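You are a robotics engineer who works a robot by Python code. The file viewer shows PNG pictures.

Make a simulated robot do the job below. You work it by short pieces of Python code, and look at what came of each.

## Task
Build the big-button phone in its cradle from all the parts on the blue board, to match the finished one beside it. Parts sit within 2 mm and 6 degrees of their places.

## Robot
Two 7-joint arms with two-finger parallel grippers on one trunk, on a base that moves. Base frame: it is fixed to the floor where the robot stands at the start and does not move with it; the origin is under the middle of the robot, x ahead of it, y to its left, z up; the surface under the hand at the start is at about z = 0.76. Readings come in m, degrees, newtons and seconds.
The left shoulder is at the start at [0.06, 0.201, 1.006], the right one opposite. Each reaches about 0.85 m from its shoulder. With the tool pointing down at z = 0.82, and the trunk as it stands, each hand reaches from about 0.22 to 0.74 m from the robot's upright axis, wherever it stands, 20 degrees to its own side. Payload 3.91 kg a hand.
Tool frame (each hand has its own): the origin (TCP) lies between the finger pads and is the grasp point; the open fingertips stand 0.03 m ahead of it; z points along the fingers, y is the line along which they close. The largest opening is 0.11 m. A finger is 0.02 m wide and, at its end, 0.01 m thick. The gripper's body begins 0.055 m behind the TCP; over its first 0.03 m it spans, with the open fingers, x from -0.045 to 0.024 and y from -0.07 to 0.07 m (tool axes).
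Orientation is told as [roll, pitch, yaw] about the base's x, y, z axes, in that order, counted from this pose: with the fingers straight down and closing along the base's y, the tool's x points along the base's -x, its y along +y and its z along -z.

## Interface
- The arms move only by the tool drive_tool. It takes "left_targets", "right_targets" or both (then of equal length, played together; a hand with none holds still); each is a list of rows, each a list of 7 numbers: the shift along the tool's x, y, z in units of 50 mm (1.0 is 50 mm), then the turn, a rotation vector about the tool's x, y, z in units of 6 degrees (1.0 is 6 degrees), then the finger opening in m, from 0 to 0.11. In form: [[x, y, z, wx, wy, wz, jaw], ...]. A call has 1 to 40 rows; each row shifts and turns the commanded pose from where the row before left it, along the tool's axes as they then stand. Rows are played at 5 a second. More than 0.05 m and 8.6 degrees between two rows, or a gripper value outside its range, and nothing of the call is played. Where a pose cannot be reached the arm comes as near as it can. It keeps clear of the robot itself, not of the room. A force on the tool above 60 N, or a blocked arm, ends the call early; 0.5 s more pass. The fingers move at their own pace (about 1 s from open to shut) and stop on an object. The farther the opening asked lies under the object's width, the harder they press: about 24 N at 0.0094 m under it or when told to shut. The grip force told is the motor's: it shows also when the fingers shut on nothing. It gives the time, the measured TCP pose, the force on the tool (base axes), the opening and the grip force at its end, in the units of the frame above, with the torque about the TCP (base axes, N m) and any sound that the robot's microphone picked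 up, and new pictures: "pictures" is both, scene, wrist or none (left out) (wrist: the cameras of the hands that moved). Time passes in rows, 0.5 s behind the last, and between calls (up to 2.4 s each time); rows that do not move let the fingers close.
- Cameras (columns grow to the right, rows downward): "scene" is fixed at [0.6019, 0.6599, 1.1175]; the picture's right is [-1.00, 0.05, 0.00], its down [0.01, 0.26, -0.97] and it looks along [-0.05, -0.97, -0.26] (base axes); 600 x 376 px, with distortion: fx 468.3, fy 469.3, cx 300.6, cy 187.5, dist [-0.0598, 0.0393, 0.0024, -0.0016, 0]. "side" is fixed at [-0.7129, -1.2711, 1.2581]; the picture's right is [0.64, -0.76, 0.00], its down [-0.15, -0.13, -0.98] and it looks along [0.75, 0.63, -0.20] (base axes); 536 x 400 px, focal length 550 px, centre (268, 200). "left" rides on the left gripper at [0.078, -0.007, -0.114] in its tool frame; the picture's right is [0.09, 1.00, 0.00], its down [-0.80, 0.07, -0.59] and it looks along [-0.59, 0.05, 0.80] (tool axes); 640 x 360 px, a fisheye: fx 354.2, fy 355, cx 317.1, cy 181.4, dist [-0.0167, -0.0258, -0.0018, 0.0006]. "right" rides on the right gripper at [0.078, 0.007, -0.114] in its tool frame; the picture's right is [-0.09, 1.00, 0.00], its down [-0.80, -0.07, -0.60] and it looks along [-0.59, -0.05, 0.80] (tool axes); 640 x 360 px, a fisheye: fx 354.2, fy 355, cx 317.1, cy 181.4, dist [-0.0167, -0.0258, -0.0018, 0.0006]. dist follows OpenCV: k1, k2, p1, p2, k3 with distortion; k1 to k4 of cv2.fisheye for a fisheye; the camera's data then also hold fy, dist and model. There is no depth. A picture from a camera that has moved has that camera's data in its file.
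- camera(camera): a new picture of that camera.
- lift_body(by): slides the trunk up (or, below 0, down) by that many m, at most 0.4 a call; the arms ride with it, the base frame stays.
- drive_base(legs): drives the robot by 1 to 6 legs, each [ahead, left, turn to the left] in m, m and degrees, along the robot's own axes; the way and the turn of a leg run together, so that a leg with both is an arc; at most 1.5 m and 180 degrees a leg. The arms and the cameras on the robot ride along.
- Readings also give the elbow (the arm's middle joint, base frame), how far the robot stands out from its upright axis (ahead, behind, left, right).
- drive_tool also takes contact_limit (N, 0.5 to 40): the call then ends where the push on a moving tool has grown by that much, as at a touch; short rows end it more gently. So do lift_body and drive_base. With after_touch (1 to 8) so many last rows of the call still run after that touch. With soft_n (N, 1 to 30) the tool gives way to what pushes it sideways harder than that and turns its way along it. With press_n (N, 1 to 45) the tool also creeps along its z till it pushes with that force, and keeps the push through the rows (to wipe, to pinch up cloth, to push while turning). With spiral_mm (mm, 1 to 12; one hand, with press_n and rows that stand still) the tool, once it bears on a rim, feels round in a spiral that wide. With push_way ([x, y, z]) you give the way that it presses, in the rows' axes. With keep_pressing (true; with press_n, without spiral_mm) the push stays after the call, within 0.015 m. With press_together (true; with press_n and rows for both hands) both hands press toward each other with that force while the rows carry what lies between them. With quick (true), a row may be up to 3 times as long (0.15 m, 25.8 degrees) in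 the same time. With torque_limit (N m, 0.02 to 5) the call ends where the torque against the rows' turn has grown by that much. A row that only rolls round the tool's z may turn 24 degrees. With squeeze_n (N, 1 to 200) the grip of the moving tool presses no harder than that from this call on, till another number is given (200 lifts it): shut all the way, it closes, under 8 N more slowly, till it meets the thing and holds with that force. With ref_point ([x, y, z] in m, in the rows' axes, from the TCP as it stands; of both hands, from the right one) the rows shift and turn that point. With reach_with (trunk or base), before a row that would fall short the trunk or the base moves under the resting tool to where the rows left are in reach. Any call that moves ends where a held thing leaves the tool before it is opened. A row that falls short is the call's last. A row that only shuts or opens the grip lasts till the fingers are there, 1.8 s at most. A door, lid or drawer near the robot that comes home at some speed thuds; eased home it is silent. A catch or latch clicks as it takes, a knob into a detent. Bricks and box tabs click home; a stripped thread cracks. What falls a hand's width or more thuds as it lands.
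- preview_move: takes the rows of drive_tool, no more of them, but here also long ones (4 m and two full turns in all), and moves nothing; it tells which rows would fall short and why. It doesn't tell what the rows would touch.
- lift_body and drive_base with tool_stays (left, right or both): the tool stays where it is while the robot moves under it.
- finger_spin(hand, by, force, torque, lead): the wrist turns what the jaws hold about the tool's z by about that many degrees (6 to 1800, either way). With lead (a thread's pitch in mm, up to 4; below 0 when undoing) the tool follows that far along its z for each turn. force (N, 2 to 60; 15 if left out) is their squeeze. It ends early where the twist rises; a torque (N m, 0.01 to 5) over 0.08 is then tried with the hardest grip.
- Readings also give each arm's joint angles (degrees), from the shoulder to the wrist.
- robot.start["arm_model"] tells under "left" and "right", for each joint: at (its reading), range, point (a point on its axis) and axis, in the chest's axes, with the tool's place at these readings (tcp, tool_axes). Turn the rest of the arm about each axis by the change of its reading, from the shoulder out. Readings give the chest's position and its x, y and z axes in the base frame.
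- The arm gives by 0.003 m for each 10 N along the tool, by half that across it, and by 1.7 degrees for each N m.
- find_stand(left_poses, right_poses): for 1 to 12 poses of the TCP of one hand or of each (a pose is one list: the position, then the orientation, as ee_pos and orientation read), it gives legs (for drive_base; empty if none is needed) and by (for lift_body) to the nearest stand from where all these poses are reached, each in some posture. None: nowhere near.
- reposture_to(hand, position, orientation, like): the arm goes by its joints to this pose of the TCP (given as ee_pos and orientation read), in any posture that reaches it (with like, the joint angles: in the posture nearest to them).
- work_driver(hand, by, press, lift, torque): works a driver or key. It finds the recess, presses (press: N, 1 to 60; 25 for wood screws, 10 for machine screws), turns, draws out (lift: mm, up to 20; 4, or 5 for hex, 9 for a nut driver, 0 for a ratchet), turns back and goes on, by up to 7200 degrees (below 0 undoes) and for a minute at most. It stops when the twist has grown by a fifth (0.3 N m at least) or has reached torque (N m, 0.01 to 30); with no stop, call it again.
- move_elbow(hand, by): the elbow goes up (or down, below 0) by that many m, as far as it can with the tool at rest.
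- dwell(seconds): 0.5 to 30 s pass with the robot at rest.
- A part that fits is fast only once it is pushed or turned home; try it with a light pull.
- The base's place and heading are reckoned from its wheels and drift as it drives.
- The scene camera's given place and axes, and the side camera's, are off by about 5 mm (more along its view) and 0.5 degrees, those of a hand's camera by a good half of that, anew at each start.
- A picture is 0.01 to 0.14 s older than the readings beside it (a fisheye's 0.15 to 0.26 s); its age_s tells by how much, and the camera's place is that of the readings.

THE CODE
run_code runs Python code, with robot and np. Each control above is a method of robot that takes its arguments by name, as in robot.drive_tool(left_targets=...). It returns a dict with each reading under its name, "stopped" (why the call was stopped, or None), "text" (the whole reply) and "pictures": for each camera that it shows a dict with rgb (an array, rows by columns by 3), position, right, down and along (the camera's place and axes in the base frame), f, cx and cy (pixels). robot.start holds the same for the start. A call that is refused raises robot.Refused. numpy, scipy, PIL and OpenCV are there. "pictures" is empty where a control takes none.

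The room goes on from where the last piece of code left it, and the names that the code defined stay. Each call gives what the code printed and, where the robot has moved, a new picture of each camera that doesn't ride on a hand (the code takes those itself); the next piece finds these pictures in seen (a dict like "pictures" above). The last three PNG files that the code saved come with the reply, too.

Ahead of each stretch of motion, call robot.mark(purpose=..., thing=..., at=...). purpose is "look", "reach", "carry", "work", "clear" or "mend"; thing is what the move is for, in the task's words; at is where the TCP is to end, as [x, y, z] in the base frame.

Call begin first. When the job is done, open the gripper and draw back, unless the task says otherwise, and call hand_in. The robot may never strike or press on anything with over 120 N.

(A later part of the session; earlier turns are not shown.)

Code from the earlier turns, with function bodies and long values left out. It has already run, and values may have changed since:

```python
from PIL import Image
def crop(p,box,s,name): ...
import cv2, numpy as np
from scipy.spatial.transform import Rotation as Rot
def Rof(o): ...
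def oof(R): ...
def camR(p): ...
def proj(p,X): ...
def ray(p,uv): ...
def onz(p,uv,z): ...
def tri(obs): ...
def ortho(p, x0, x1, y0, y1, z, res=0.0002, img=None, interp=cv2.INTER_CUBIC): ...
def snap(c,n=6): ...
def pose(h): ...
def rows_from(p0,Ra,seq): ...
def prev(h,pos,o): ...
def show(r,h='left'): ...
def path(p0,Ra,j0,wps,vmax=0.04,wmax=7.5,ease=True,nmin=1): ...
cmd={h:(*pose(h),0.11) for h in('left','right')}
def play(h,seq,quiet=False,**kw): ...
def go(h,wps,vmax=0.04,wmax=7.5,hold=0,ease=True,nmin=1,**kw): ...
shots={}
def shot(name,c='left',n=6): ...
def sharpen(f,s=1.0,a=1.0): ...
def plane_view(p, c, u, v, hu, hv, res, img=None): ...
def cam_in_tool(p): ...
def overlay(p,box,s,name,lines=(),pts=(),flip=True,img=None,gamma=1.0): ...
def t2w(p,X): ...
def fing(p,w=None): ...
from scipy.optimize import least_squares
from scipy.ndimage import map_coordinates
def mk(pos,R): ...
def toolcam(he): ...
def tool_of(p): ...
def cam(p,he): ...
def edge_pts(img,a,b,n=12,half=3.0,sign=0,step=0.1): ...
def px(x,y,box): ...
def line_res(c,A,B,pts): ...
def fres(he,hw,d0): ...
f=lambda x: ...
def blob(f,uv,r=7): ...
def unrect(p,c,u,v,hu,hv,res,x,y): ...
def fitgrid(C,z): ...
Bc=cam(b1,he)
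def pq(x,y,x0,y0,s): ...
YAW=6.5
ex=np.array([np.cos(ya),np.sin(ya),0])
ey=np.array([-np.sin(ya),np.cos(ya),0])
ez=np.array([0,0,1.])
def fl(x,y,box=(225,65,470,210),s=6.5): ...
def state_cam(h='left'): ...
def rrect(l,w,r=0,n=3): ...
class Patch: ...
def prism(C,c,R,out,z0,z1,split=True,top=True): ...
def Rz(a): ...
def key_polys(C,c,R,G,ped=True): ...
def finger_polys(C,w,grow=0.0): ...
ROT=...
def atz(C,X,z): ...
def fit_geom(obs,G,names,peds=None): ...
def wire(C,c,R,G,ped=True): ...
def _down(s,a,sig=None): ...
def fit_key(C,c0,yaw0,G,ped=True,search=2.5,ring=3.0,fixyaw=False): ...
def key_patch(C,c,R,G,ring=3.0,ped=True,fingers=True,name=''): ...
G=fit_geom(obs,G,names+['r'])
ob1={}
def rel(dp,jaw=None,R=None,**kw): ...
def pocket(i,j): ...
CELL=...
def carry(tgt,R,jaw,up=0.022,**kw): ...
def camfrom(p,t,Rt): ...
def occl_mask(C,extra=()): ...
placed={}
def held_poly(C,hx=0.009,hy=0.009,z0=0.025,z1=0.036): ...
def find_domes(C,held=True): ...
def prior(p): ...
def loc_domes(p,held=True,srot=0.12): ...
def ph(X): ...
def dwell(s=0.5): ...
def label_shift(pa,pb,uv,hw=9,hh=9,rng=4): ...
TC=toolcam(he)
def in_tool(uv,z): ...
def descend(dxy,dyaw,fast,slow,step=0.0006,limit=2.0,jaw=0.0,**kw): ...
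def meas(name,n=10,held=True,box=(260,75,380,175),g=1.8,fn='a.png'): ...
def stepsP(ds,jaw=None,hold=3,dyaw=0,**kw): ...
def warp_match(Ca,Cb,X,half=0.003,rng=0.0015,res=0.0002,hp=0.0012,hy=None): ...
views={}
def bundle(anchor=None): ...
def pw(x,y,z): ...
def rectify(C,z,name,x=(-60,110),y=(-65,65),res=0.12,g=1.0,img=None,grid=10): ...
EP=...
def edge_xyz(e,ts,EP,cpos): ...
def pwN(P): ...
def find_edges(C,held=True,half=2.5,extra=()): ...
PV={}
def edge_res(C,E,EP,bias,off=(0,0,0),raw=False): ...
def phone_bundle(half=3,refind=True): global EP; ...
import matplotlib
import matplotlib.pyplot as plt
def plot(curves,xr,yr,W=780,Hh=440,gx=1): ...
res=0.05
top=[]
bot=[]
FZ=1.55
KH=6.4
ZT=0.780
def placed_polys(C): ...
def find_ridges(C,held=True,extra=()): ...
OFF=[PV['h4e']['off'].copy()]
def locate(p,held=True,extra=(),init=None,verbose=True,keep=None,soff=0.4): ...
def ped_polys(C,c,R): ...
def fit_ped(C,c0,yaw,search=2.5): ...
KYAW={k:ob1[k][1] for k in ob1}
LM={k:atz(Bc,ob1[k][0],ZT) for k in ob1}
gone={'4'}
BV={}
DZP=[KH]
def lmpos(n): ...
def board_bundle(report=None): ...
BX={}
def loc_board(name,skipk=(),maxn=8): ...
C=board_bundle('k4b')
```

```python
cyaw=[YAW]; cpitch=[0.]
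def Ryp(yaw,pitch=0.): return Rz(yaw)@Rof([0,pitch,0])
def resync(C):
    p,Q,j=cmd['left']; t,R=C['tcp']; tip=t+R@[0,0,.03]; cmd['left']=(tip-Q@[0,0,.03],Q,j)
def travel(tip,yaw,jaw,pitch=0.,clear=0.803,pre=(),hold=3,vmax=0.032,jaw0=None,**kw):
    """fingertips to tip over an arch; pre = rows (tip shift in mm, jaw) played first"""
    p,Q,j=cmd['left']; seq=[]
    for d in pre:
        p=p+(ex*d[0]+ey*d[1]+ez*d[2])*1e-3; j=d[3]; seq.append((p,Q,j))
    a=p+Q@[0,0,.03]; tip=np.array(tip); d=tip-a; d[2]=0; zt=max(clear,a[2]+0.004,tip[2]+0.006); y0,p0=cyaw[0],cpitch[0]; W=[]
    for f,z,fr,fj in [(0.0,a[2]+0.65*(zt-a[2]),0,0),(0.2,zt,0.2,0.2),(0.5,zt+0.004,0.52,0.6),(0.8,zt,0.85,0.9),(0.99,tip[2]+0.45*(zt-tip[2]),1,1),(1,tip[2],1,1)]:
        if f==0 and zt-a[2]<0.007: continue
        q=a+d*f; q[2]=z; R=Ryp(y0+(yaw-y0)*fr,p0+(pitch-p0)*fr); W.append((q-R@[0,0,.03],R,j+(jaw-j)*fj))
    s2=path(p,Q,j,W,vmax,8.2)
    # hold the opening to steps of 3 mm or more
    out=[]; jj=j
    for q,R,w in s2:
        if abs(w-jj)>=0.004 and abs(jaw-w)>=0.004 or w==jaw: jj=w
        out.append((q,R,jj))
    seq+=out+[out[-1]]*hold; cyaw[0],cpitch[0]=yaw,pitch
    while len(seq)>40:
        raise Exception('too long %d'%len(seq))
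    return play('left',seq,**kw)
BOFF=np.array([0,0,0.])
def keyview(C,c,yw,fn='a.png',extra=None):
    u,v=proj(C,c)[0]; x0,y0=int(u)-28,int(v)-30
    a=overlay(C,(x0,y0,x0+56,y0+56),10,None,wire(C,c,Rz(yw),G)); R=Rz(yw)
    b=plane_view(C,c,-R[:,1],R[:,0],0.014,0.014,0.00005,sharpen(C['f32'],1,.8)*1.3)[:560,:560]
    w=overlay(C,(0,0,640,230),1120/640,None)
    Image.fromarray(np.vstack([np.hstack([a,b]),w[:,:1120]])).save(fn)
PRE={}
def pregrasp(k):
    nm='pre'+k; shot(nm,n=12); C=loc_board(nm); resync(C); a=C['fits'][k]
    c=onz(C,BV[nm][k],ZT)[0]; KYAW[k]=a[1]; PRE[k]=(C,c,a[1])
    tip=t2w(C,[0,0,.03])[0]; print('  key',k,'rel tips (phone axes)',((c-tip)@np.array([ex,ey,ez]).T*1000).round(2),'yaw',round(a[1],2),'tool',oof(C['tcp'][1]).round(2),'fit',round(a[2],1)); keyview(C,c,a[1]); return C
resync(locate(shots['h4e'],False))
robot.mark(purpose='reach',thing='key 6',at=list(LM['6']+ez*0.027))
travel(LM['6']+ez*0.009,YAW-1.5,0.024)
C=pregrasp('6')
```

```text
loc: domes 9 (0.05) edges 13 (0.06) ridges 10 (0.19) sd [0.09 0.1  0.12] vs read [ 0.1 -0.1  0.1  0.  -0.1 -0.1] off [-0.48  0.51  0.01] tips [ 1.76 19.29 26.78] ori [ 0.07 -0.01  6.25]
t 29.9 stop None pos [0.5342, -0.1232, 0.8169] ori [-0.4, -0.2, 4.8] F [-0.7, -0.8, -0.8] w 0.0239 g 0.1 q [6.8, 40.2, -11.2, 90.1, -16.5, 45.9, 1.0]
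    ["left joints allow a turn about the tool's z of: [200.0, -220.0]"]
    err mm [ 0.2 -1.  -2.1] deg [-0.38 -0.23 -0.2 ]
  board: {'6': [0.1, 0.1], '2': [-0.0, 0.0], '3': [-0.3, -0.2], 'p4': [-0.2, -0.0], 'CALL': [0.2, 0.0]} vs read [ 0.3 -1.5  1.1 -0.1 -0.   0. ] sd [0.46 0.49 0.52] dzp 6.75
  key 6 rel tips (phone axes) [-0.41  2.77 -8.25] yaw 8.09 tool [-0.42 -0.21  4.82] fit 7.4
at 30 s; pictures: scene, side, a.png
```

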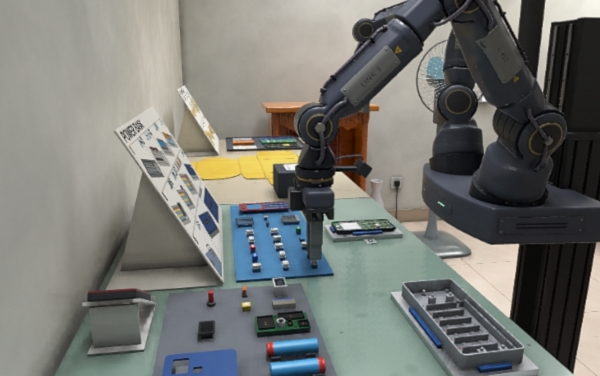

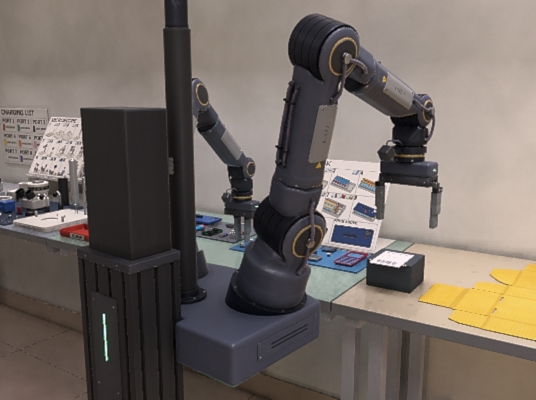

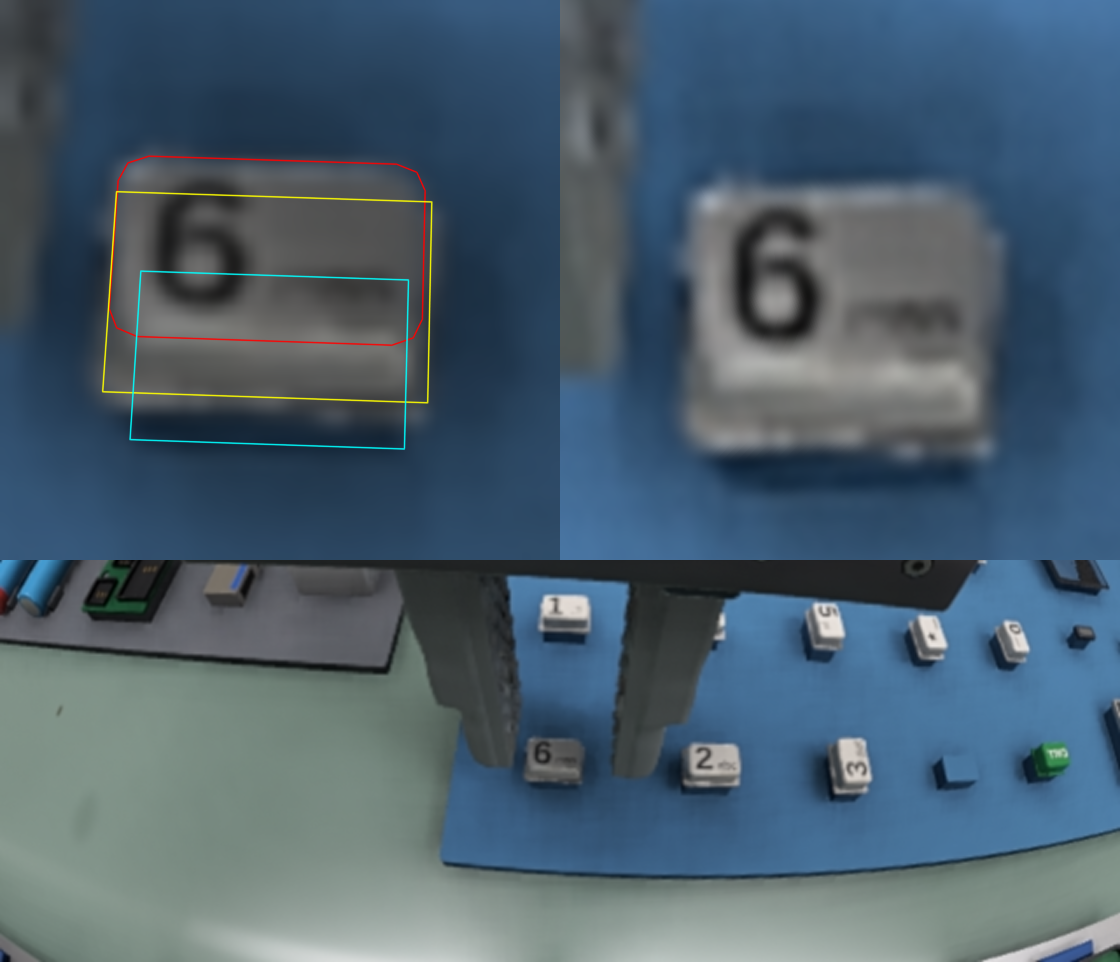

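```python
def occl_mask(C,extra=()):
    m=np.zeros((360,640),np.uint8)
    for f_ in list(finger_polys(C,C['w']))+list(extra): cv2.fillConvexPoly(m,cv2.convexHull(np.round(f_).astype(np.int32)),1)
    cv2.fillPoly(m,[np.array([[62,212],[100,200],[172,208],[320,216],[460,226],[536,228],[575,290],[600,360],[30,360],[30,290]])],1)
    return m
ROT['1']=0; KYAW['1']=YAW
YW={k:[] for k in CELL}
for v in views:
    for k,o in views[v].items(): YW[k].append(o[1])
def pregrasp(k,new=True):
    nm='pre'+k
    if new: shot(nm,n=12)
    C=loc_board(nm,maxn=10); resync(C); a=C['fits'][k]
    for n,f_ in C['fits'].items():
        if n in YW: YW[n].append(f_[1]); KYAW[n]=float(np.median(YW[n]))
    c=onz(C,BV[nm][k],ZT)[0]; PRE[k]=(C,c,KYAW[k])
    tip=t2w(C,[0,0,.03])[0]; print('  key',k,'rel tips (phone axes)',((c-tip)@np.array([ex,ey,ez]).T*1000).round(2),'yaws',np.round(YW[k],1),'tool',oof(C['tcp'][1]).round(2),'fit',round(a[2],1)); keyview(C,c,KYAW[k]); return C
KYAW['6']=4.8
C=pregrasp('6',new=False)
```

```text
board: {'6': [0.1, 0.1], '2': [-0.0, 0.0], '1': [-0.0, 0.0], '3': [-0.3, -0.2], '5': [-0.0, 0.0], 'p4': [0.1, -0.0], '*': [0.0, 0.0], 'CALL': [0.1, -0.0], '0': [0.0, 0.0]} vs read [ 0.3 -1.5  1.  -0.1 -0.   0. ] sd [0.44 0.46 0.52] dzp 6.71
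  key 6 rel tips (phone axes) [-0.47  2.75 -8.1 ] yaws [4.9 7.5 6.7 6.7 8.1] tool [-0.47 -0.2   4.81] fit 7.4
at 30 s; pictures: a.png
```

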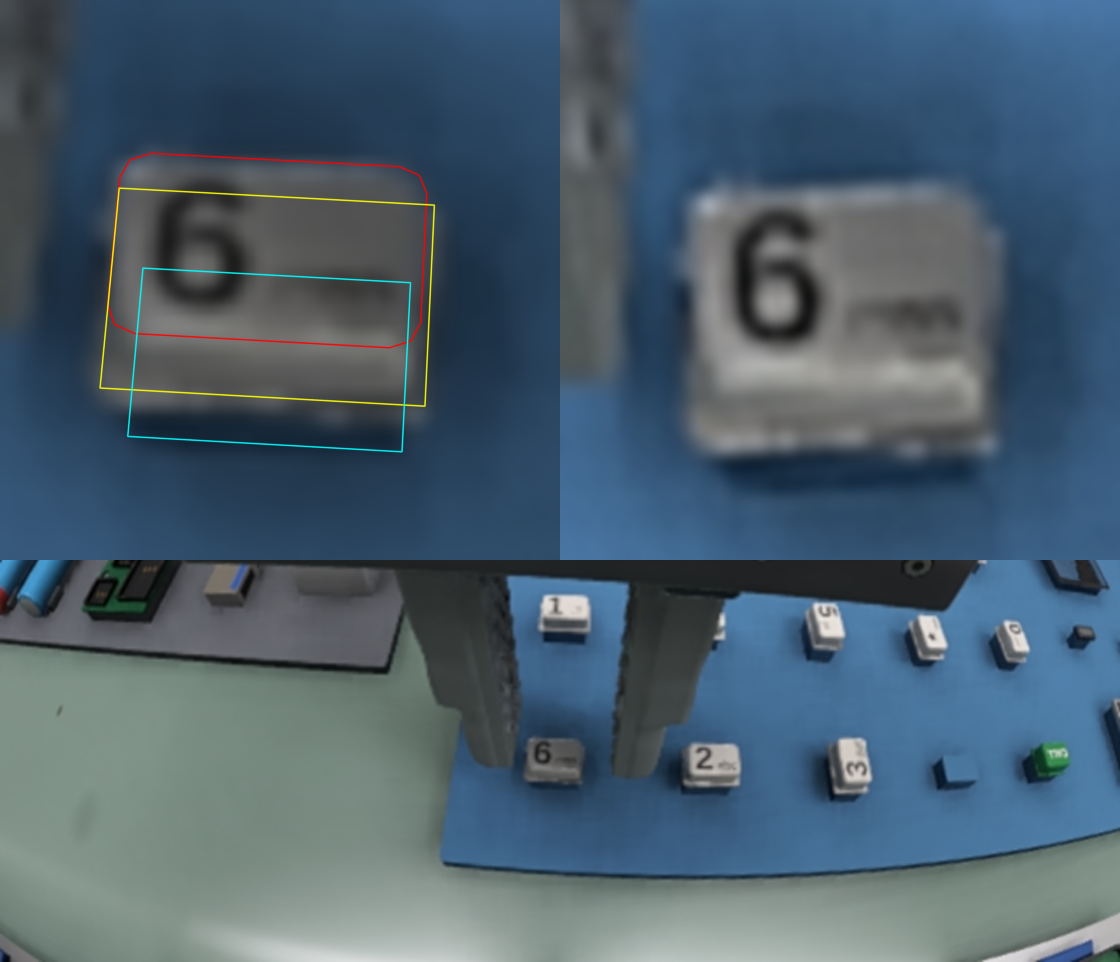

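```python
BYAW=6.6
HAND={}
def grasp(k,depth=3.3,xoff=0.,close=True,pre_jaw=None):
    C,c,_=PRE[k]; p,Q,j=cmd['left']; tip=t2w(C,[0,0,.03])[0]
    want=BYAW+90*round((cyaw[0]-BYAW)/90); dy=((want-oof(C['tcp'][1])[2]+180)%360-180) if cpitch[0]==0 else 0; cyaw[0]+=dy; R=Rz(dy)@Q
    hx=Rz(want)@np.array([1.,0,0])
    d=c-ez*depth/1e3+hx*xoff/1e3-tip; jj=j if pre_jaw is None else pre_jaw
    seq=[(p+d*[.8,.8,.35],R,jj),(p+d*[1,1,.75],R,jj),(p+d,R,jj),(p+d,R,jj)]
    if close: seq+=[(p+d,R,jj),(p+d,R,0.0)]
    return play('left',seq)
def label_box(k):
    return (0.0,0.0,0.0028,0.0058) if k in('CALL','MENU','END') else ((0.0012,0.0034,0.0026,0.0026) if k=='*' else (0.0002,0.0032,0.0034,0.0028))
def key_texture(C,c,R,k,m,res=0.00015):
    ox,oy,hx,hy=label_box(k); g=0.002
    im=plane_view(C,c+R@[ox,oy,0],-R[:,1],R[:,0],hy+m+g,hx+m+g,res,C['f32']*1.5 if C['f32'].max()<0 else None).astype(np.float32).min(2); im=np.log(im+10); im=im-cv2.GaussianBlur(im,(0,0),0.001/res); n=int(round(g/res)); return im[n:-n,n:-n]
def track_key(k,C,c,R,rng=0.0024,res=0.00015):
    """true top centre of key k, near c, in view C (plane through c)"""
    Cp,cp,yw=PRE[k]; A=key_texture(Cp,cp,Rz(BYAW+ROT[k]),k,0); B=key_texture(C,c,R,k,rng)
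    r=cv2.matchTemplate(B,A,cv2.TM_CCOEFF_NORMED); i,j=np.unravel_index(r[1:-1,1:-1].argmax(),(r.shape[0]-2,r.shape[1]-2)); i+=1;j+=1
    sub=lambda a,b,c:0.5*(a-c)/(a-2*b+c); n=rng/res
    return c-R[:,0]*(i+sub(*r[i-1:i+2,j])-n)*res-R[:,1]*(j+sub(*r[i,j-1:j+2])-n)*res,float(r.max())
def held_info(k,fn='a.png'):
    nm='cl'+k; shot(nm,n=12); C=loc_board(nm,skipk=(k,),maxn=10); resync(C); t,R=C['tcp']; Rk=Rz(BYAW+ROT[k])
    c,sc=track_key(k,C,PRE[k][1],Rk); HAND['k']=k; HAND['c']=R.T@(c-t); HAND['R']=R.T@Rk; HAND['C']=C
    print('  in hand: top centre',(HAND['c']*1000).round(2),'depth %.2f'%((ZT-t2w(C,[0,0,.03])[0][2])*1000),'ncc %.2f'%sc,'moved',((c-PRE[k][1])*1000).round(2),'ori',oof(R).round(2))
    gone.add(k); Image.fromarray(overlay(C,(270,90,370,170),10,None,wire(C,c,Rk,G,False),img=C['f32']*1.8)).save(fn); return C
grasp('6'); held_info('6');
```

```text
t 32.2 stop None pos [0.5347, -0.1198, 0.8063] ori [-0.3, 0.2, 6.8] F [0.1, -0.9, 0.3] w 0.0143 g 6.9 q [7.1, 41.5, -11.7, 89.8, -16.0, 45.0, 2.4]
    ["left joints allow a turn about the tool's z of: [200.0, -220.0]"]
    err mm [ 0.6  2.3 -0.4] deg [-0.32  0.16  0.01]
  board: {'2': [0.0, 0.1], '3': [0.0, -0.1], 'p4': [0.1, 0.0], 'CALL': [0.1, -0.0], '0': [0.0, 0.0]} vs read [-0.1 -1.4  1.2 -0.2 -0.  -0. ] sd [0.52 0.48 0.77] dzp 6.74
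  in hand: top centre [ 0.36 -0.02 27.99] depth 2.01 ncc 0.96 moved [0.29 0.21 0.  ] ori [-0.46  0.15  6.75]
at 32 s; pictures: scene, side, a.png
```

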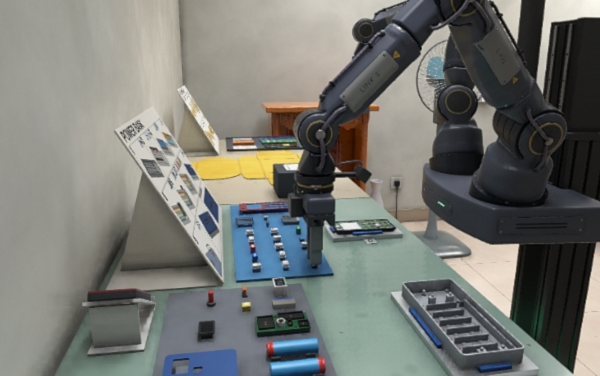

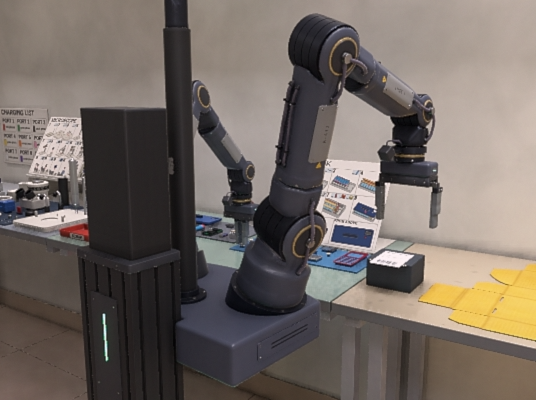

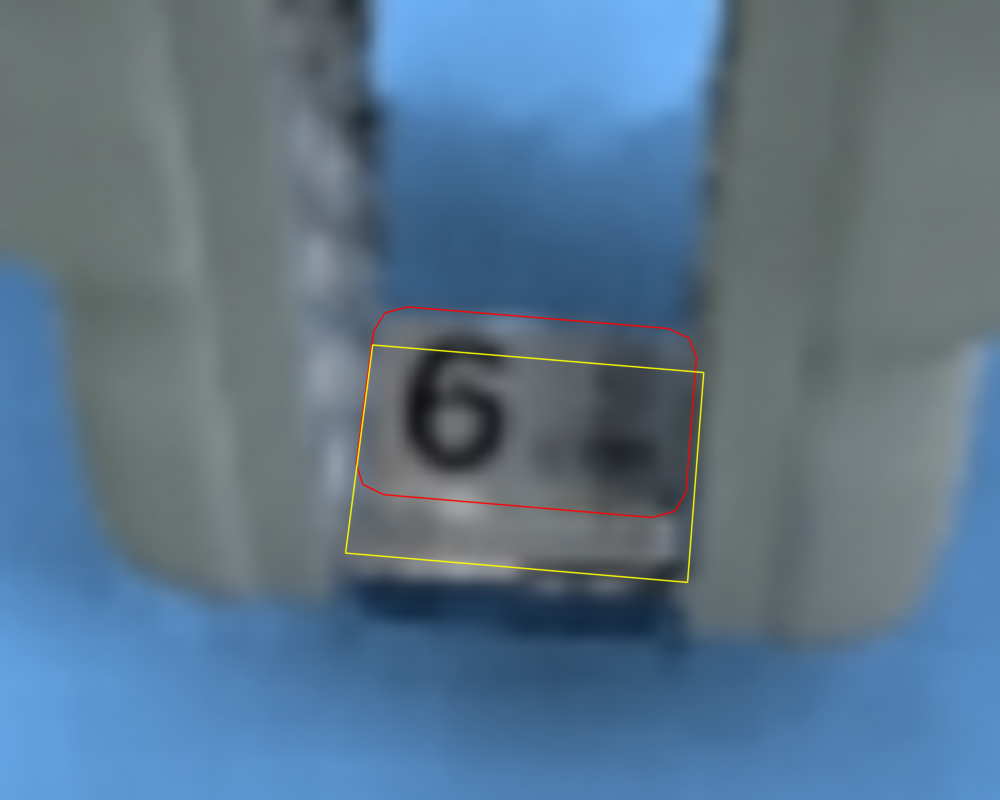

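```python
def key_yaw(C,c,Rk,half=2.5,chan=None,verbose=True):
    """yaw correction from the key's near flange edge and far top edge"""
    v=Rk.T@(C['position']-c); ax=0 if abs(v[0])>abs(v[1]) else 1; sg=np.sign(v[ax]); out=[]
    hl=[G['cl'],G['cw']][ax]/2-1.8
    f=C['f32']
    for off,z in [(sg*[G['fw'],G['fl']][ax]/2,-5.9),(-sg*[G['cw'],G['cl']][ax]/2,-0.2)]:
        A=np.zeros(3);B=np.zeros(3);A[ax]=B[ax]=off;A[2]=B[2]=z;A[1-ax]=-hl;B[1-ax]=hl
        uv=proj(C,c+np.array([A,B])@Rk.T/1e3); pts=edge_pts(f,uv[0],uv[1],n=24,half=half)
        Q=(onz(C,pts,c[2]+z/1e3)-c)@Rk*1e3; co=np.polyfit(Q[:,1-ax],Q[:,ax],1); rs=Q[:,ax]-np.polyval(co,Q[:,1-ax])
        out.append((np.degrees(np.arctan(co[0]))*(-1 if ax==0 else 1),co[1]-off,rs.std()))
    if verbose: print('  edge yaw/offset/rms near, far',np.round(out,2).tolist())
    return np.array(out)
C=HAND['C']; t,R=C['tcp']; c=t+R@HAND['c']; key_yaw(C,c,R@HAND['R'])
key_yaw(PRE['6'][0],PRE['6'][1],Rz(BYAW))
C4=board_bundle('k4c'); PRE['4']=(board_bundle('k4a'),onz(board_bundle('k4a'),BV['k4a']['4'],ZT)[0],5.9)
c4,sc=track_key('4',C4,PRE['4'][1],Rz(BYAW)); print(C4['tcp'][1].T@(c4-C4['tcp'][0])*1e3,sc,oof(C4['tcp'][1])); key_yaw(C4,c4,Rz(BYAW)); key_yaw(PRE['4'][0],PRE['4'][1],Rz(BYAW))
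a=plane_view(C,c,-ey,ex,0.011,0.011,0.00003,sharpen(C['f32'],1,.8)*1.9); b=plane_view(C4,c4,-ey,ex,0.011,0.011,0.00003,sharpen(C4['f32'],1,.8)*1.9)
Image.fromarray(np.hstack([a,b])).save('a.png')
```

```text
edge yaw/offset/rms near, far [[5.69, -0.21, 0.56], [1.92, -0.47, 0.48]]
  edge yaw/offset/rms near, far [[4.36, -0.29, 0.47], [6.43, -0.23, 0.41]]
  board: {'6': [-0.0, -0.0], '2': [-0.1, -0.1], '3': [0.2, 0.1], 'CALL': [-0.1, 0.0]} vs read [ 1.3 -0.6  0.2  0.1  0.  -0. ] sd [0.4  0.41 0.31] dzp 6.71
  board: {'*': [0.0, -0.1], '6': [-0.1, -0.0], '2': [0.0, 0.0], '3': [-0.0, 0.2], '4': [0.2, -0.1], 'CALL': [-0.2, 0.1]} vs read [ 0.6 -1.6  0.4  0.1 -0.1  0.1] sd [0.44 0.43 0.41] dzp 6.71
  board: {'*': [0.0, -0.1], '6': [-0.1, -0.0], '2': [0.0, 0.0], '3': [-0.0, 0.2], '4': [0.2, -0.1], 'CALL': [-0.2, 0.1]} vs read [ 0.6 -1.6  0.4  0.1 -0.1  0.1] sd [0.44 0.43 0.41] dzp 6.71
[ 1.408  -0.2473 24.8988] 0.9597240686416626 [0.2196 0.2362 5.882 ]
  edge yaw/offset/rms near, far [[-0.86, 0.41, 0.65], [-3.88, -0.23, 0.46]]
  edge yaw/offset/rms near, far [[1.34, -0.21, 0.07], [1.7, -0.04, 0.44]]
at 32 s; pictures: a.png
```

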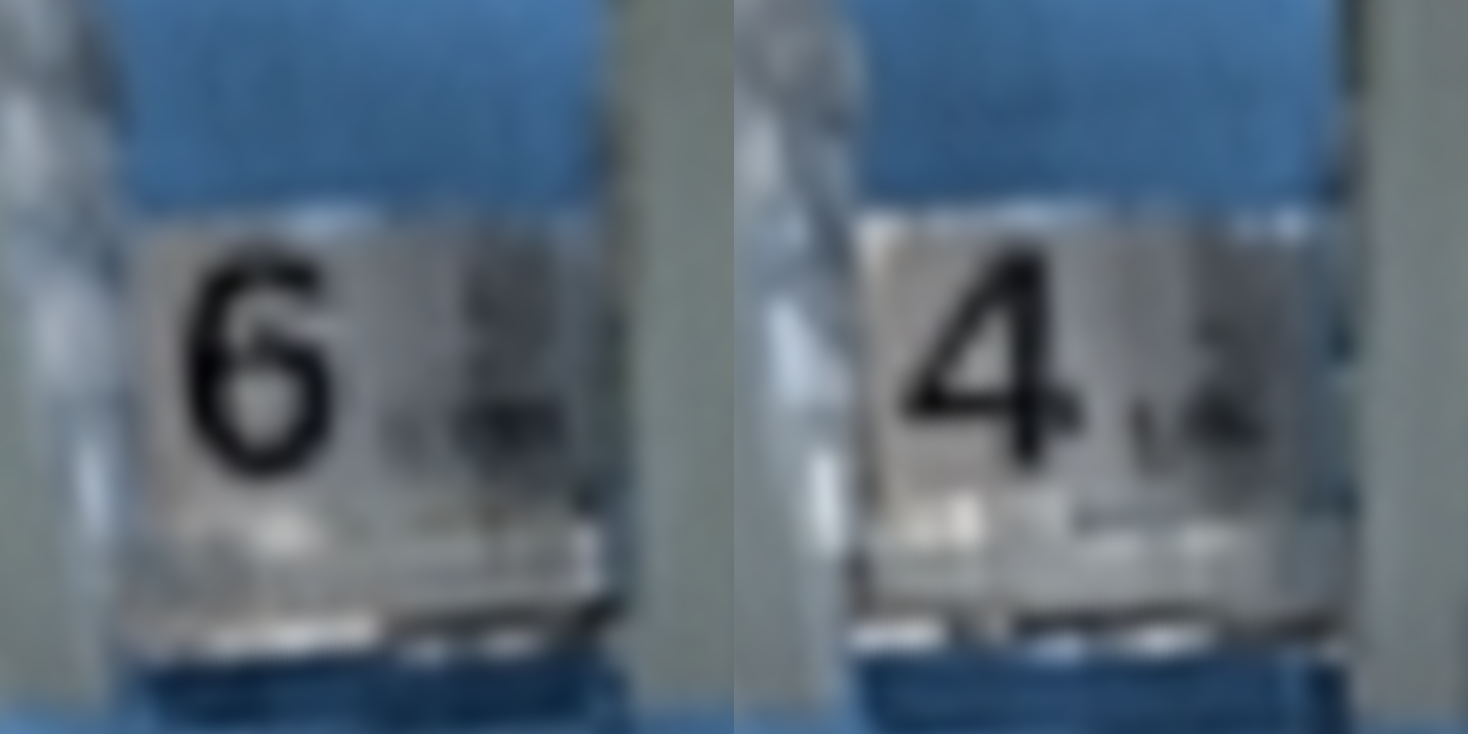

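```python
def board_bundle(report=None):
    names=sorted({n for v in BV.values() for n in v}); vs=list(BV); pr={v:prior(shots[v]) for v in vs}; base={n:lmpos(n).copy() for n in names}
    pr['board1']=Bc['tcp']; o=1+2*len(names); dz0=DZP[0]; st=np.array([v not in('board1','k4a','k4b') for v in vs])
    cache={}
    def camv(i,d):
        key=(i,d.tobytes())
        if key not in cache: v=vs[i]; cache[key]=camfrom(shots[v],pr[v][0]+d[:3]*1e-3,Rot.from_rotvec(d[3:],degrees=True).as_matrix()@pr[v][1])
        return cache[key]
    def un(x):
        P={n:np.r_[base[n][:2]+x[1+2*i:3+2*i]*1e-3,ZT if n[0]!='p' else ZT-(dz0+x[0])*1e-3] for i,n in enumerate(names)}; d=x[o:].reshape(-1,6)
        return P,[camv(i,d[i]) for i in range(len(vs))],d
    def f(x):
        P,Cs,d=un(x); out=[np.array([(dz0+x[0]-KH)/0.5])]; mu=d[st,:3].mean(0); out.append(mu/1.5)
        for i,v in enumerate(vs):
            ns=list(BV[v]); out.append(((proj(Cs[i],[P[n] for n in ns])-np.array([BV[v][n] for n in ns]))/0.2).ravel())
            out.append((d[i,:3]-mu)/0.6 if st[i] else d[i,:3]/(0.02 if v=='board1' else 3)); out.append(d[i,3:]/(0.25 if v in('k4a','k4b') else 0.1))
        for n in names:
            if n[0]=='p' and n[1:] in P: out.append((P[n]-P[n[1:]])[:2]*1e3/0.5)
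        return np.concatenate(out)
    x0=np.zeros(o+6*len(vs))
    for i,v in enumerate(vs):
        if v in BX: x0[o+6*i:o+6*i+6]=BX[v]
    s=least_squares(f,x0,loss='soft_l1',max_nfev=8); P,Cs,d=un(s.x); DZP[0]=dz0+s.x[0]
    for i,v in enumerate(vs): BX[v]=d[i].copy()
    LM.update(P); cov=np.linalg.inv(s.jac.T@s.jac); BOFF[:]=d[st,:3].mean(0)/1e3
    if report:
        i=vs.index(report); C=Cs[i]; sd=np.sqrt(np.diag(cov))[o+6*i:o+6*i+3]
        print('  board:',len(BV[report]),'marks, worst px %.1f'%max(np.abs(BV[report][n]-proj(C,P[n])[0]).max() for n in BV[report]),'vs read',d[i].round(1),'mean',(BOFF*1e3).round(1),'sd',sd.round(2),'dzp %.2f'%DZP[0]); return C
def set_hand(k,C,depth=None,dyaw=0.):
    t,R=C['tcp']; Rk=Rz(BYAW+ROT[k]); c,sc=track_key(k,C,PRE[k][1],Rk); h=R.T@(c-t)
    if depth is not None: h=in_tool(proj(TC,h)[0],0.03-depth/1e3)
    HAND.update(k=k,c=h,R=R.T@Rz(dyaw)@Rk,C=C); print('  in hand: top centre',(h*1000).round(2),'depth %.2f'%((ZT-t2w(C,[0,0,.03])[0][2])*1000),'ncc %.2f'%sc,'moved',((c-PRE[k][1])*1000).round(2),'ori',oof(R).round(2))
C=board_bundle('cl6'); resync(C); set_hand('6',C,dyaw=0.7)
def key_state(C):
    """held key against its pocket: (dx, dy, bottom height) in mm, yaw error"""
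    k=HAND['k']; t,R=C['tcp']; Rk=R@HAND['R']; c=t+R@HAND['c']; c2,sc=track_key(k,C,c,Rk,rng=0.0015)
    mv=(c2-c)@np.array([ex,ey,ez]).T*1e3
    if sc>0.8: c=c2
    b=c-Rk[:,2]*KH/1e3; d=ph(b)-ph(pocket(*CELL[k])); ye=(np.degrees(np.arctan2(Rk[1,0],Rk[0,0]))-YAW+180)%360-180
    print('  key',k,'bottom vs pocket',d.round(2),'yaw err %.2f'%ye,'slip',mv[:2].round(2),'ncc %.2f'%sc); return d,ye
def to_hover(k,yaw,h=8.0,pitch=0.):
    R=Ryp(yaw,pitch); Rk=R@HAND['R']; ye=(np.degrees(np.arctan2(Rk[1,0],Rk[0,0]))-YAW+180)%360-180; yaw-=ye; R=Ryp(yaw,pitch)
    tcp=pocket(*CELL[k])+ez*(h+KH)/1e3-R@HAND['c']
    robot.mark(purpose='carry',thing='key '+k,at=list(tcp-ez*h/1e3))
    travel(tcp+R@[0,0,.03]+BOFF*[1,1,0]*0.6,yaw,0.0,pitch=pitch,pre=[(0,0,2.5,0.0)])
    return look('hov'+k)
cnt=[0]
def look(nm='v',keep=False,fn='a.png',z=9):
    cnt[0]+=1; nm=nm+'_%d'%cnt[0]; C=locate(shot(nm,n=10),keep=nm if keep else None); HAND['last']=C; d,ye=key_state(C); HAND['d']=d; HAND['ye']=ye
    t,R=C['tcp']; k=HAND['k']; o=rrect(11.9,16.9); o=np.vstack([o,o[:1]])
    Image.fromarray(overlay(C,(260,75,380,180),z,None,[(proj(C,pocket(*CELL[k])+np.c_[o,np.full(5,FZ)]@np.array([ex,ey,ez])/1e3),(0,255,255))],img=C['f32']*1.6)).save(fn)
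    return C
C=to_hover('6',YAW,h=5.0)
```

```text
board: 5 marks, worst px 0.1 vs read [-0.2 -1.4  1.5 -0.1  0.   0. ] mean [ 0.5 -1.2  0.9] sd [0.4  0.4  0.52] dzp 6.71
  in hand: top centre [ 0.19  0.01 28.32] depth 1.68 ncc 0.95 moved [0.34 0.28 0.  ] ori [-0.39  0.15  6.77]
t 35.3 stop None pos [0.3847, -0.3216, 0.8144] ori [-0.2, 0.0, 5.8] F [0.7, -0.2, 0.0] w 0.0143 g 7.1 q [-27.6, 35.1, -16.1, 124.7, -22.0, 27.9, 40.1]
    ["left joints allow a turn about the tool's z of: [250.0, -210.0]"]
    err mm [-2.4  3.  -4.2] deg [-0.2  -0.02 -0.17]
  loc: domes 5 (0.08) edges 11 (0.08) ridges 8 (0.16) sd [0.06 0.06 0.1 ] vs read [-0.6 -0.5  0.7 -0.   0.1 -0.1] off [-0.4   0.57  0.09] tips [ -2.18 -15.39   6.7 ] ori [-0.21  0.1   5.73]
  key 6 bottom vs pocket [-2.31  1.99  1.97] yaw err -0.24 slip [ 0.05 -0.16] ncc 0.94
at 35 s; pictures: scene, side, a.png
```

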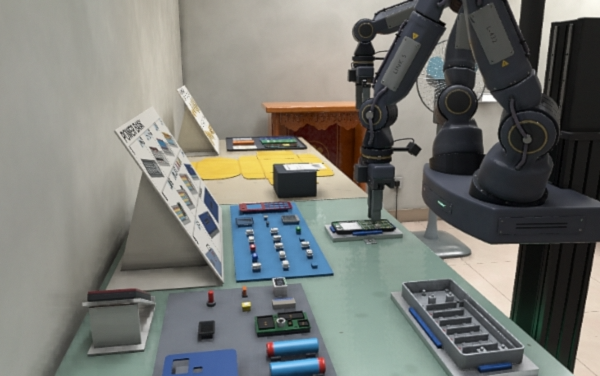

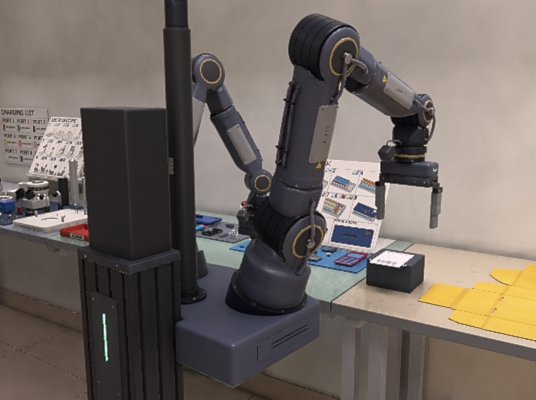

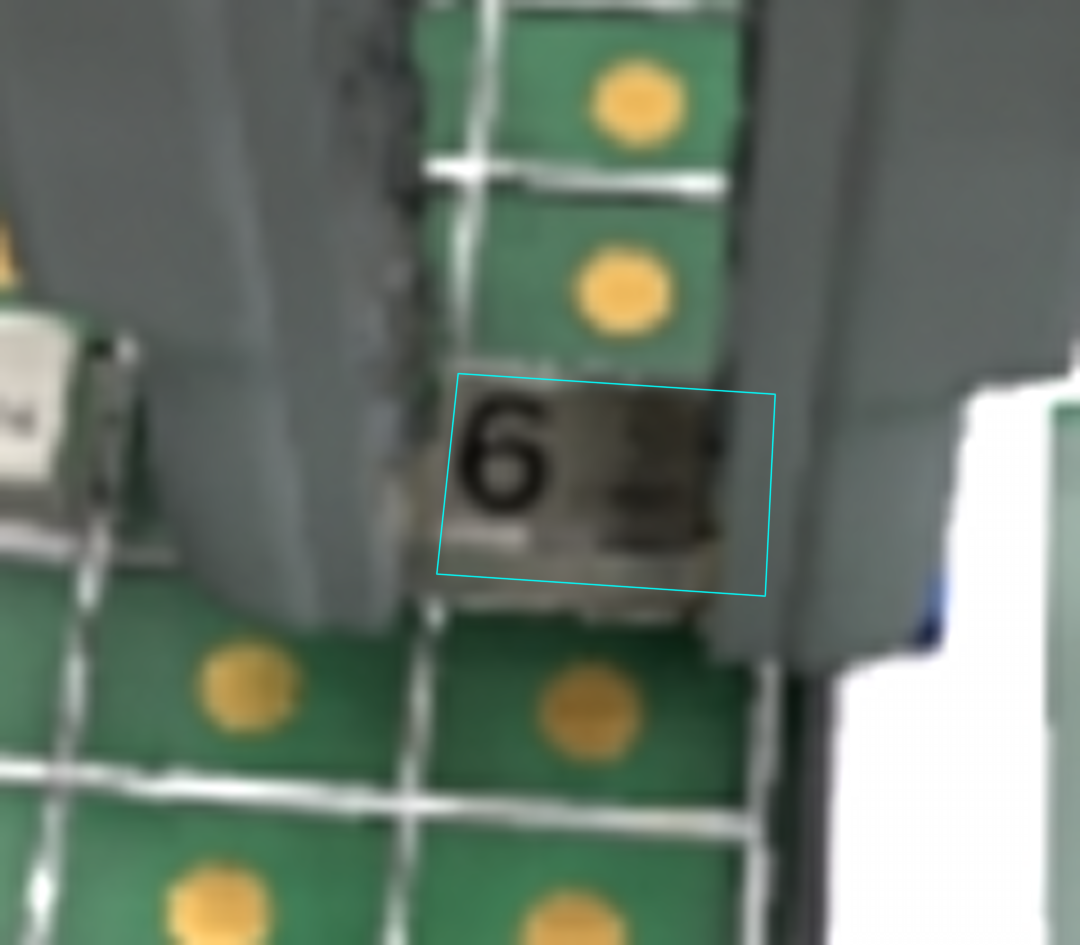

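```python
mv=[]
def nudge(h,bias=(0,0),hold=3,nm='adj',dyaw=None,rows=None,**kw):
    """key to (0,0,h) over its pocket, from the last look"""
    d=HAND['d'].copy(); v=np.array([bias[0]-d[0],bias[1]-d[1],h-d[2]]); ye=HAND['ye']; dy=(-ye if abs(ye)>0.35 else 0) if dyaw is None else dyaw; cyaw[0]+=dy
    if rows is None:
        if v[2]<-2: n=int(np.ceil(-v[2]/2.5)); rows=[(v[0],v[1],min(0,v[2]+3)*0.4)]; rest=v[2]-rows[0][2]; n=int(np.ceil(-rest/1.6)); rows+=[(0,0,rest/n)]*n
        elif v[2]<-0.5: rows=[(v[0],v[1],0),(0,0,v[2]/2),(0,0,v[2]/2)]
        else: rows=[tuple(v/2)]*2
    r=stepsP(rows,dyaw=dy,hold=hold,quiet=True); print('t',r['clock'],'F',r['left_contact_force'],'w',r['left_width'],r['stopped'] or '',[l for l in r['text'].split('\n') if 'sound' in l.lower() or 'reach' in l])
    C=look(nm,**kw); print('  asked',v.round(2),'got',(HAND['d']-d).round(2)); mv.append((v,HAND['d']-d)); return C
resync(HAND['last'])
nudge(2.6);
```

```text
t 36.4 F [0.9, 0.6, 0.3] w 0.0143  []
  loc: domes 7 (0.09) edges 12 (0.10) ridges 7 (0.13) sd [0.06 0.06 0.1 ] vs read [ 0.4  0.1  1.1 -0.   0.  -0.2] off [-0.45  0.53 -0.04] tips [  0.75 -18.18   9.1 ] ori [-0.22  0.04  5.62]
  key 6 bottom vs pocket [ 0.63 -0.8   4.38] yaw err -0.35 slip [ 0.05 -0.16] ncc 0.94
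  asked [ 2.31 -1.99  0.63] got [ 2.94 -2.79  2.4 ]
at 36 s; pictures: scene, side, a.png
```

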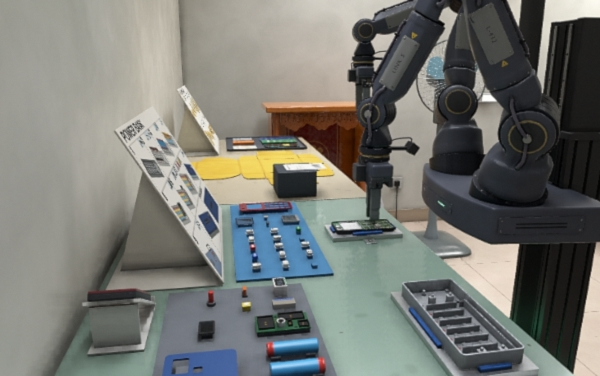

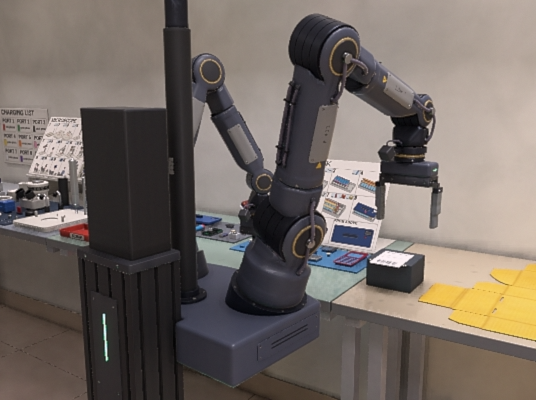

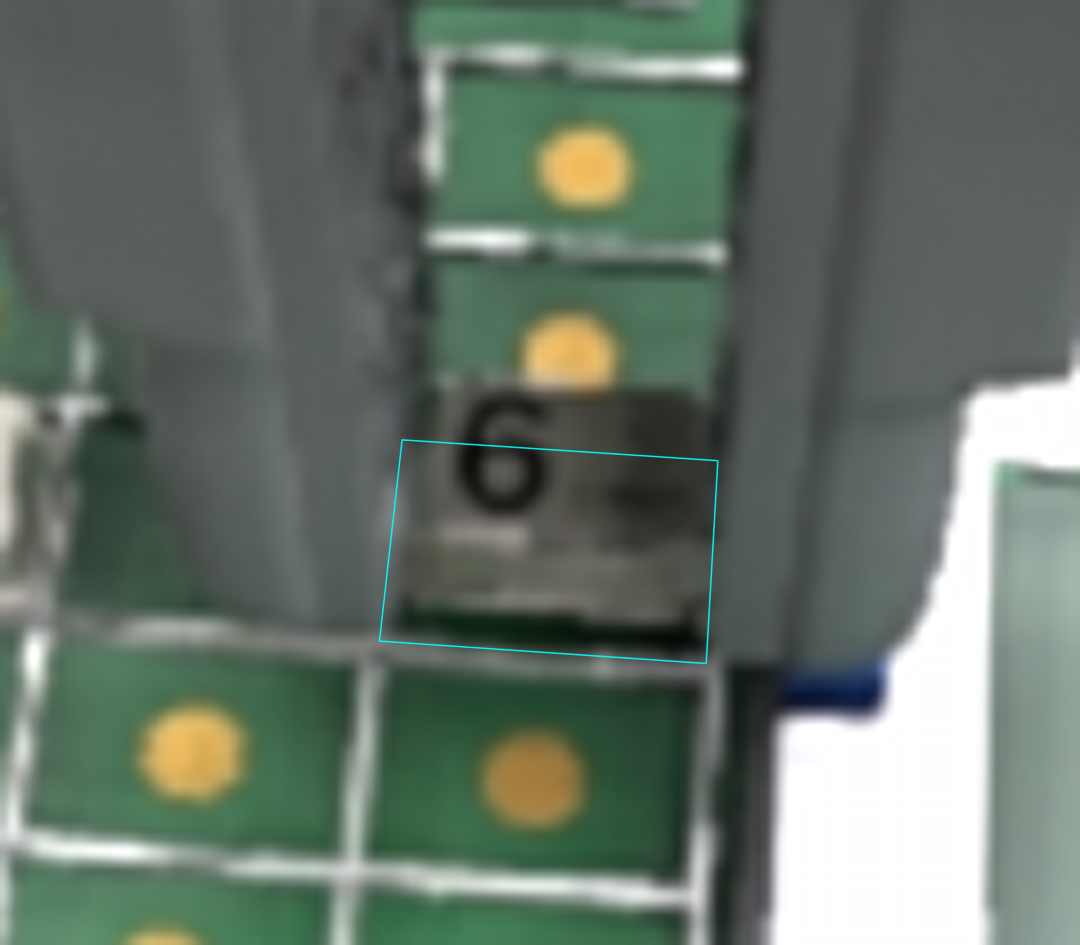

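```python
dwell(1.0); look('rest',fn='a.png');
```

```text
t 37.4 stop None pos [0.3865, -0.3246, 0.8167] ori [-0.2, 0.0, 5.8] F [0.5, -0.2, -0.2] w 0.0143 g 7.3 q [-27.8, 35.1, -15.8, 124.0, -21.7, 28.7, 40.1]
  loc: domes 7 (0.07) edges 12 (0.10) ridges 8 (0.21) sd [0.06 0.06 0.1 ] vs read [ 0.4 -0.   0.7 -0.1  0.1 -0.1] off [-0.43  0.52 -0.02] tips [  0.57 -18.26   8.68] ori [-0.24  0.1   5.64]
  key 6 bottom vs pocket [ 0.45 -0.88  3.96] yaw err -0.33 slip [ 0.06 -0.15] ncc 0.94
at 37 s; pictures: scene, side, a.png
```

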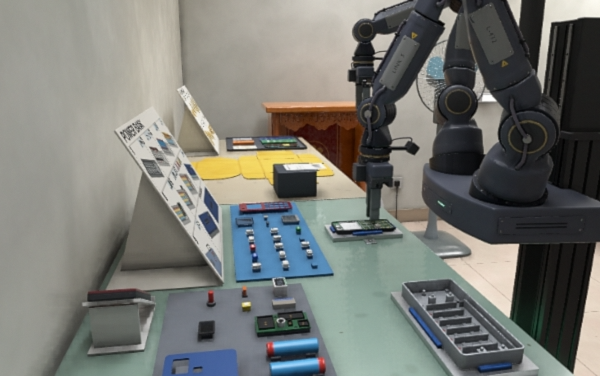

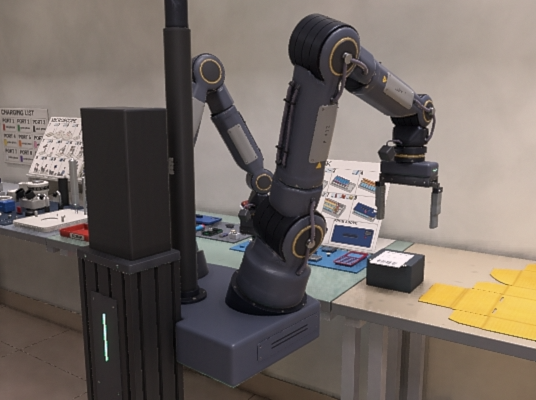

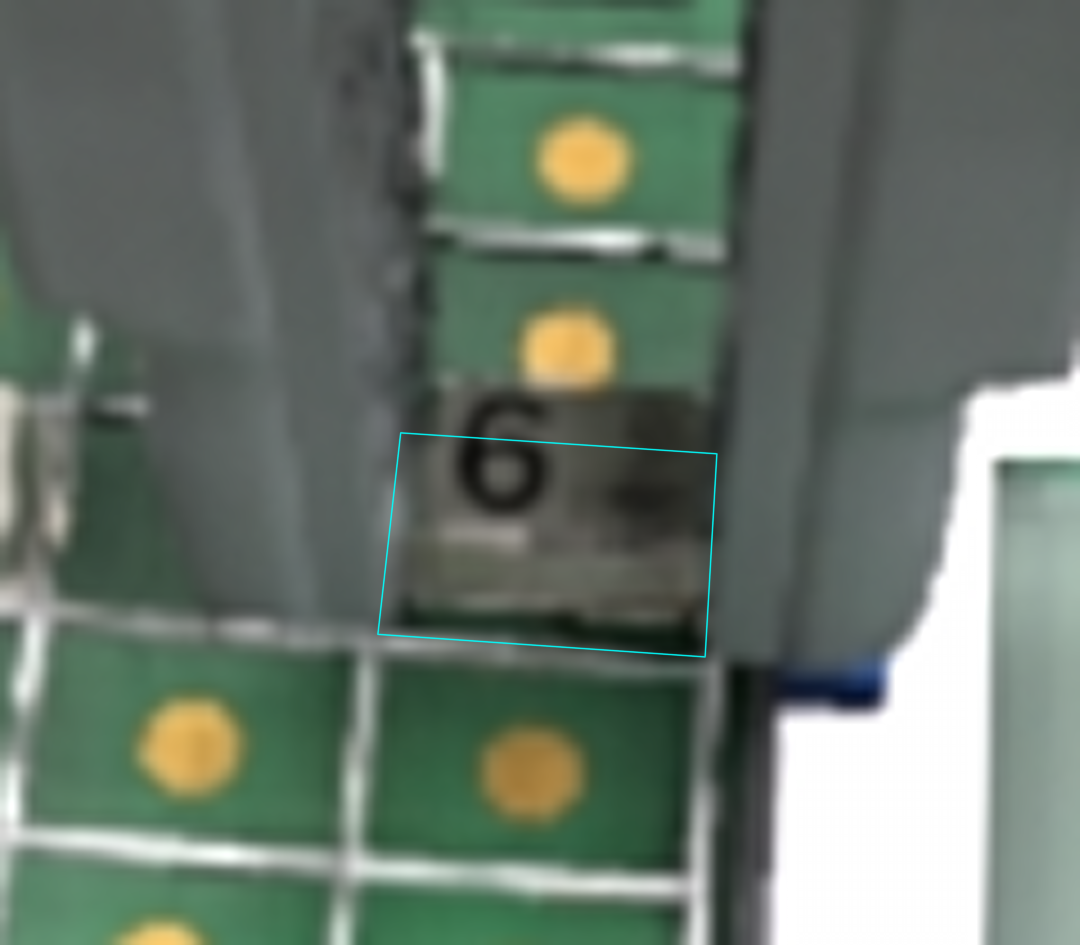

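```python
nudge(2.3,hold=4);
```

```text
t 38.9 F [0.0, 0.7, -0.3] w 0.0143  []
  loc: domes 7 (0.06) edges 12 (0.11) ridges 9 (0.17) sd [0.06 0.06 0.1 ] vs read [-0.4  0.  -0.   0.   0.  -0.1] off [-0.43  0.57  0.08] tips [  0.16 -17.18   8.25] ori [-0.21  0.06  5.69]
  key 6 bottom vs pocket [0.04 0.2  3.52] yaw err -0.28 slip [ 0.05 -0.15] ncc 0.95
  asked [-0.45  0.88 -1.66] got [-0.41  1.08 -0.44]
at 39 s; pictures: scene, side, a.png
```

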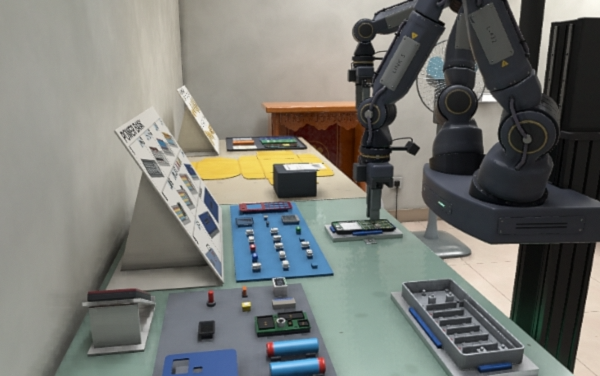

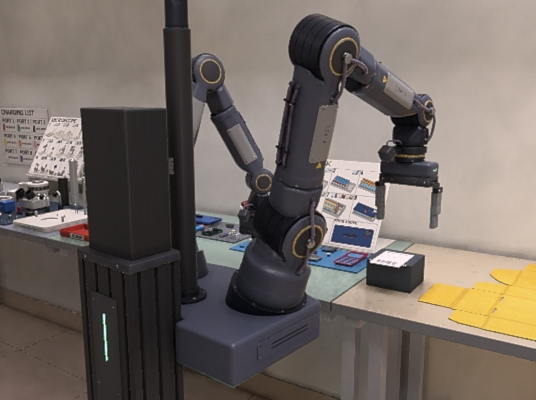

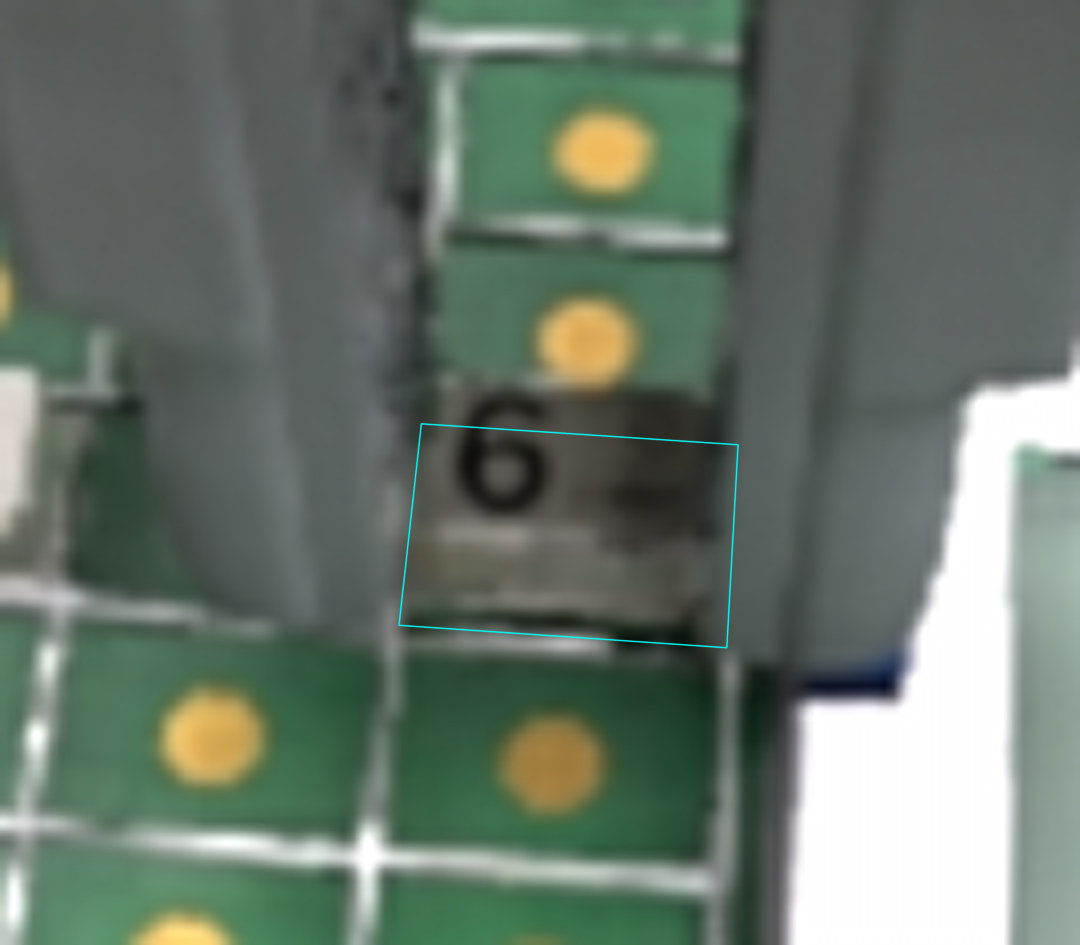

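```python
nudge(0.2,hold=4,rows=[(0,-0.15,-1.1),(0,0,-1.1),(0,0,-1.1)]);
```

```text
t 40.4 F [-0.8, 2.5, 0.3] w 0.0143  []
  loc: domes 6 (0.04) edges 12 (0.09) ridges 9 (0.19) sd [0.05 0.06 0.1 ] vs read [ 0.4 -0.4  0.6 -0.1  0.1 -0. ] off [-0.29  0.55  0.03] tips [  0.43 -17.64   4.1 ] ori [-0.09  0.18  5.7 ]
  key 6 bottom vs pocket [ 0.53 -0.19 -0.63] yaw err -0.27 slip [ 0.28 -0.09] ncc 0.95
  asked [-0.04 -0.2  -3.32] got [ 0.49 -0.39 -4.15]
at 40 s; pictures: scene, side, a.png
```

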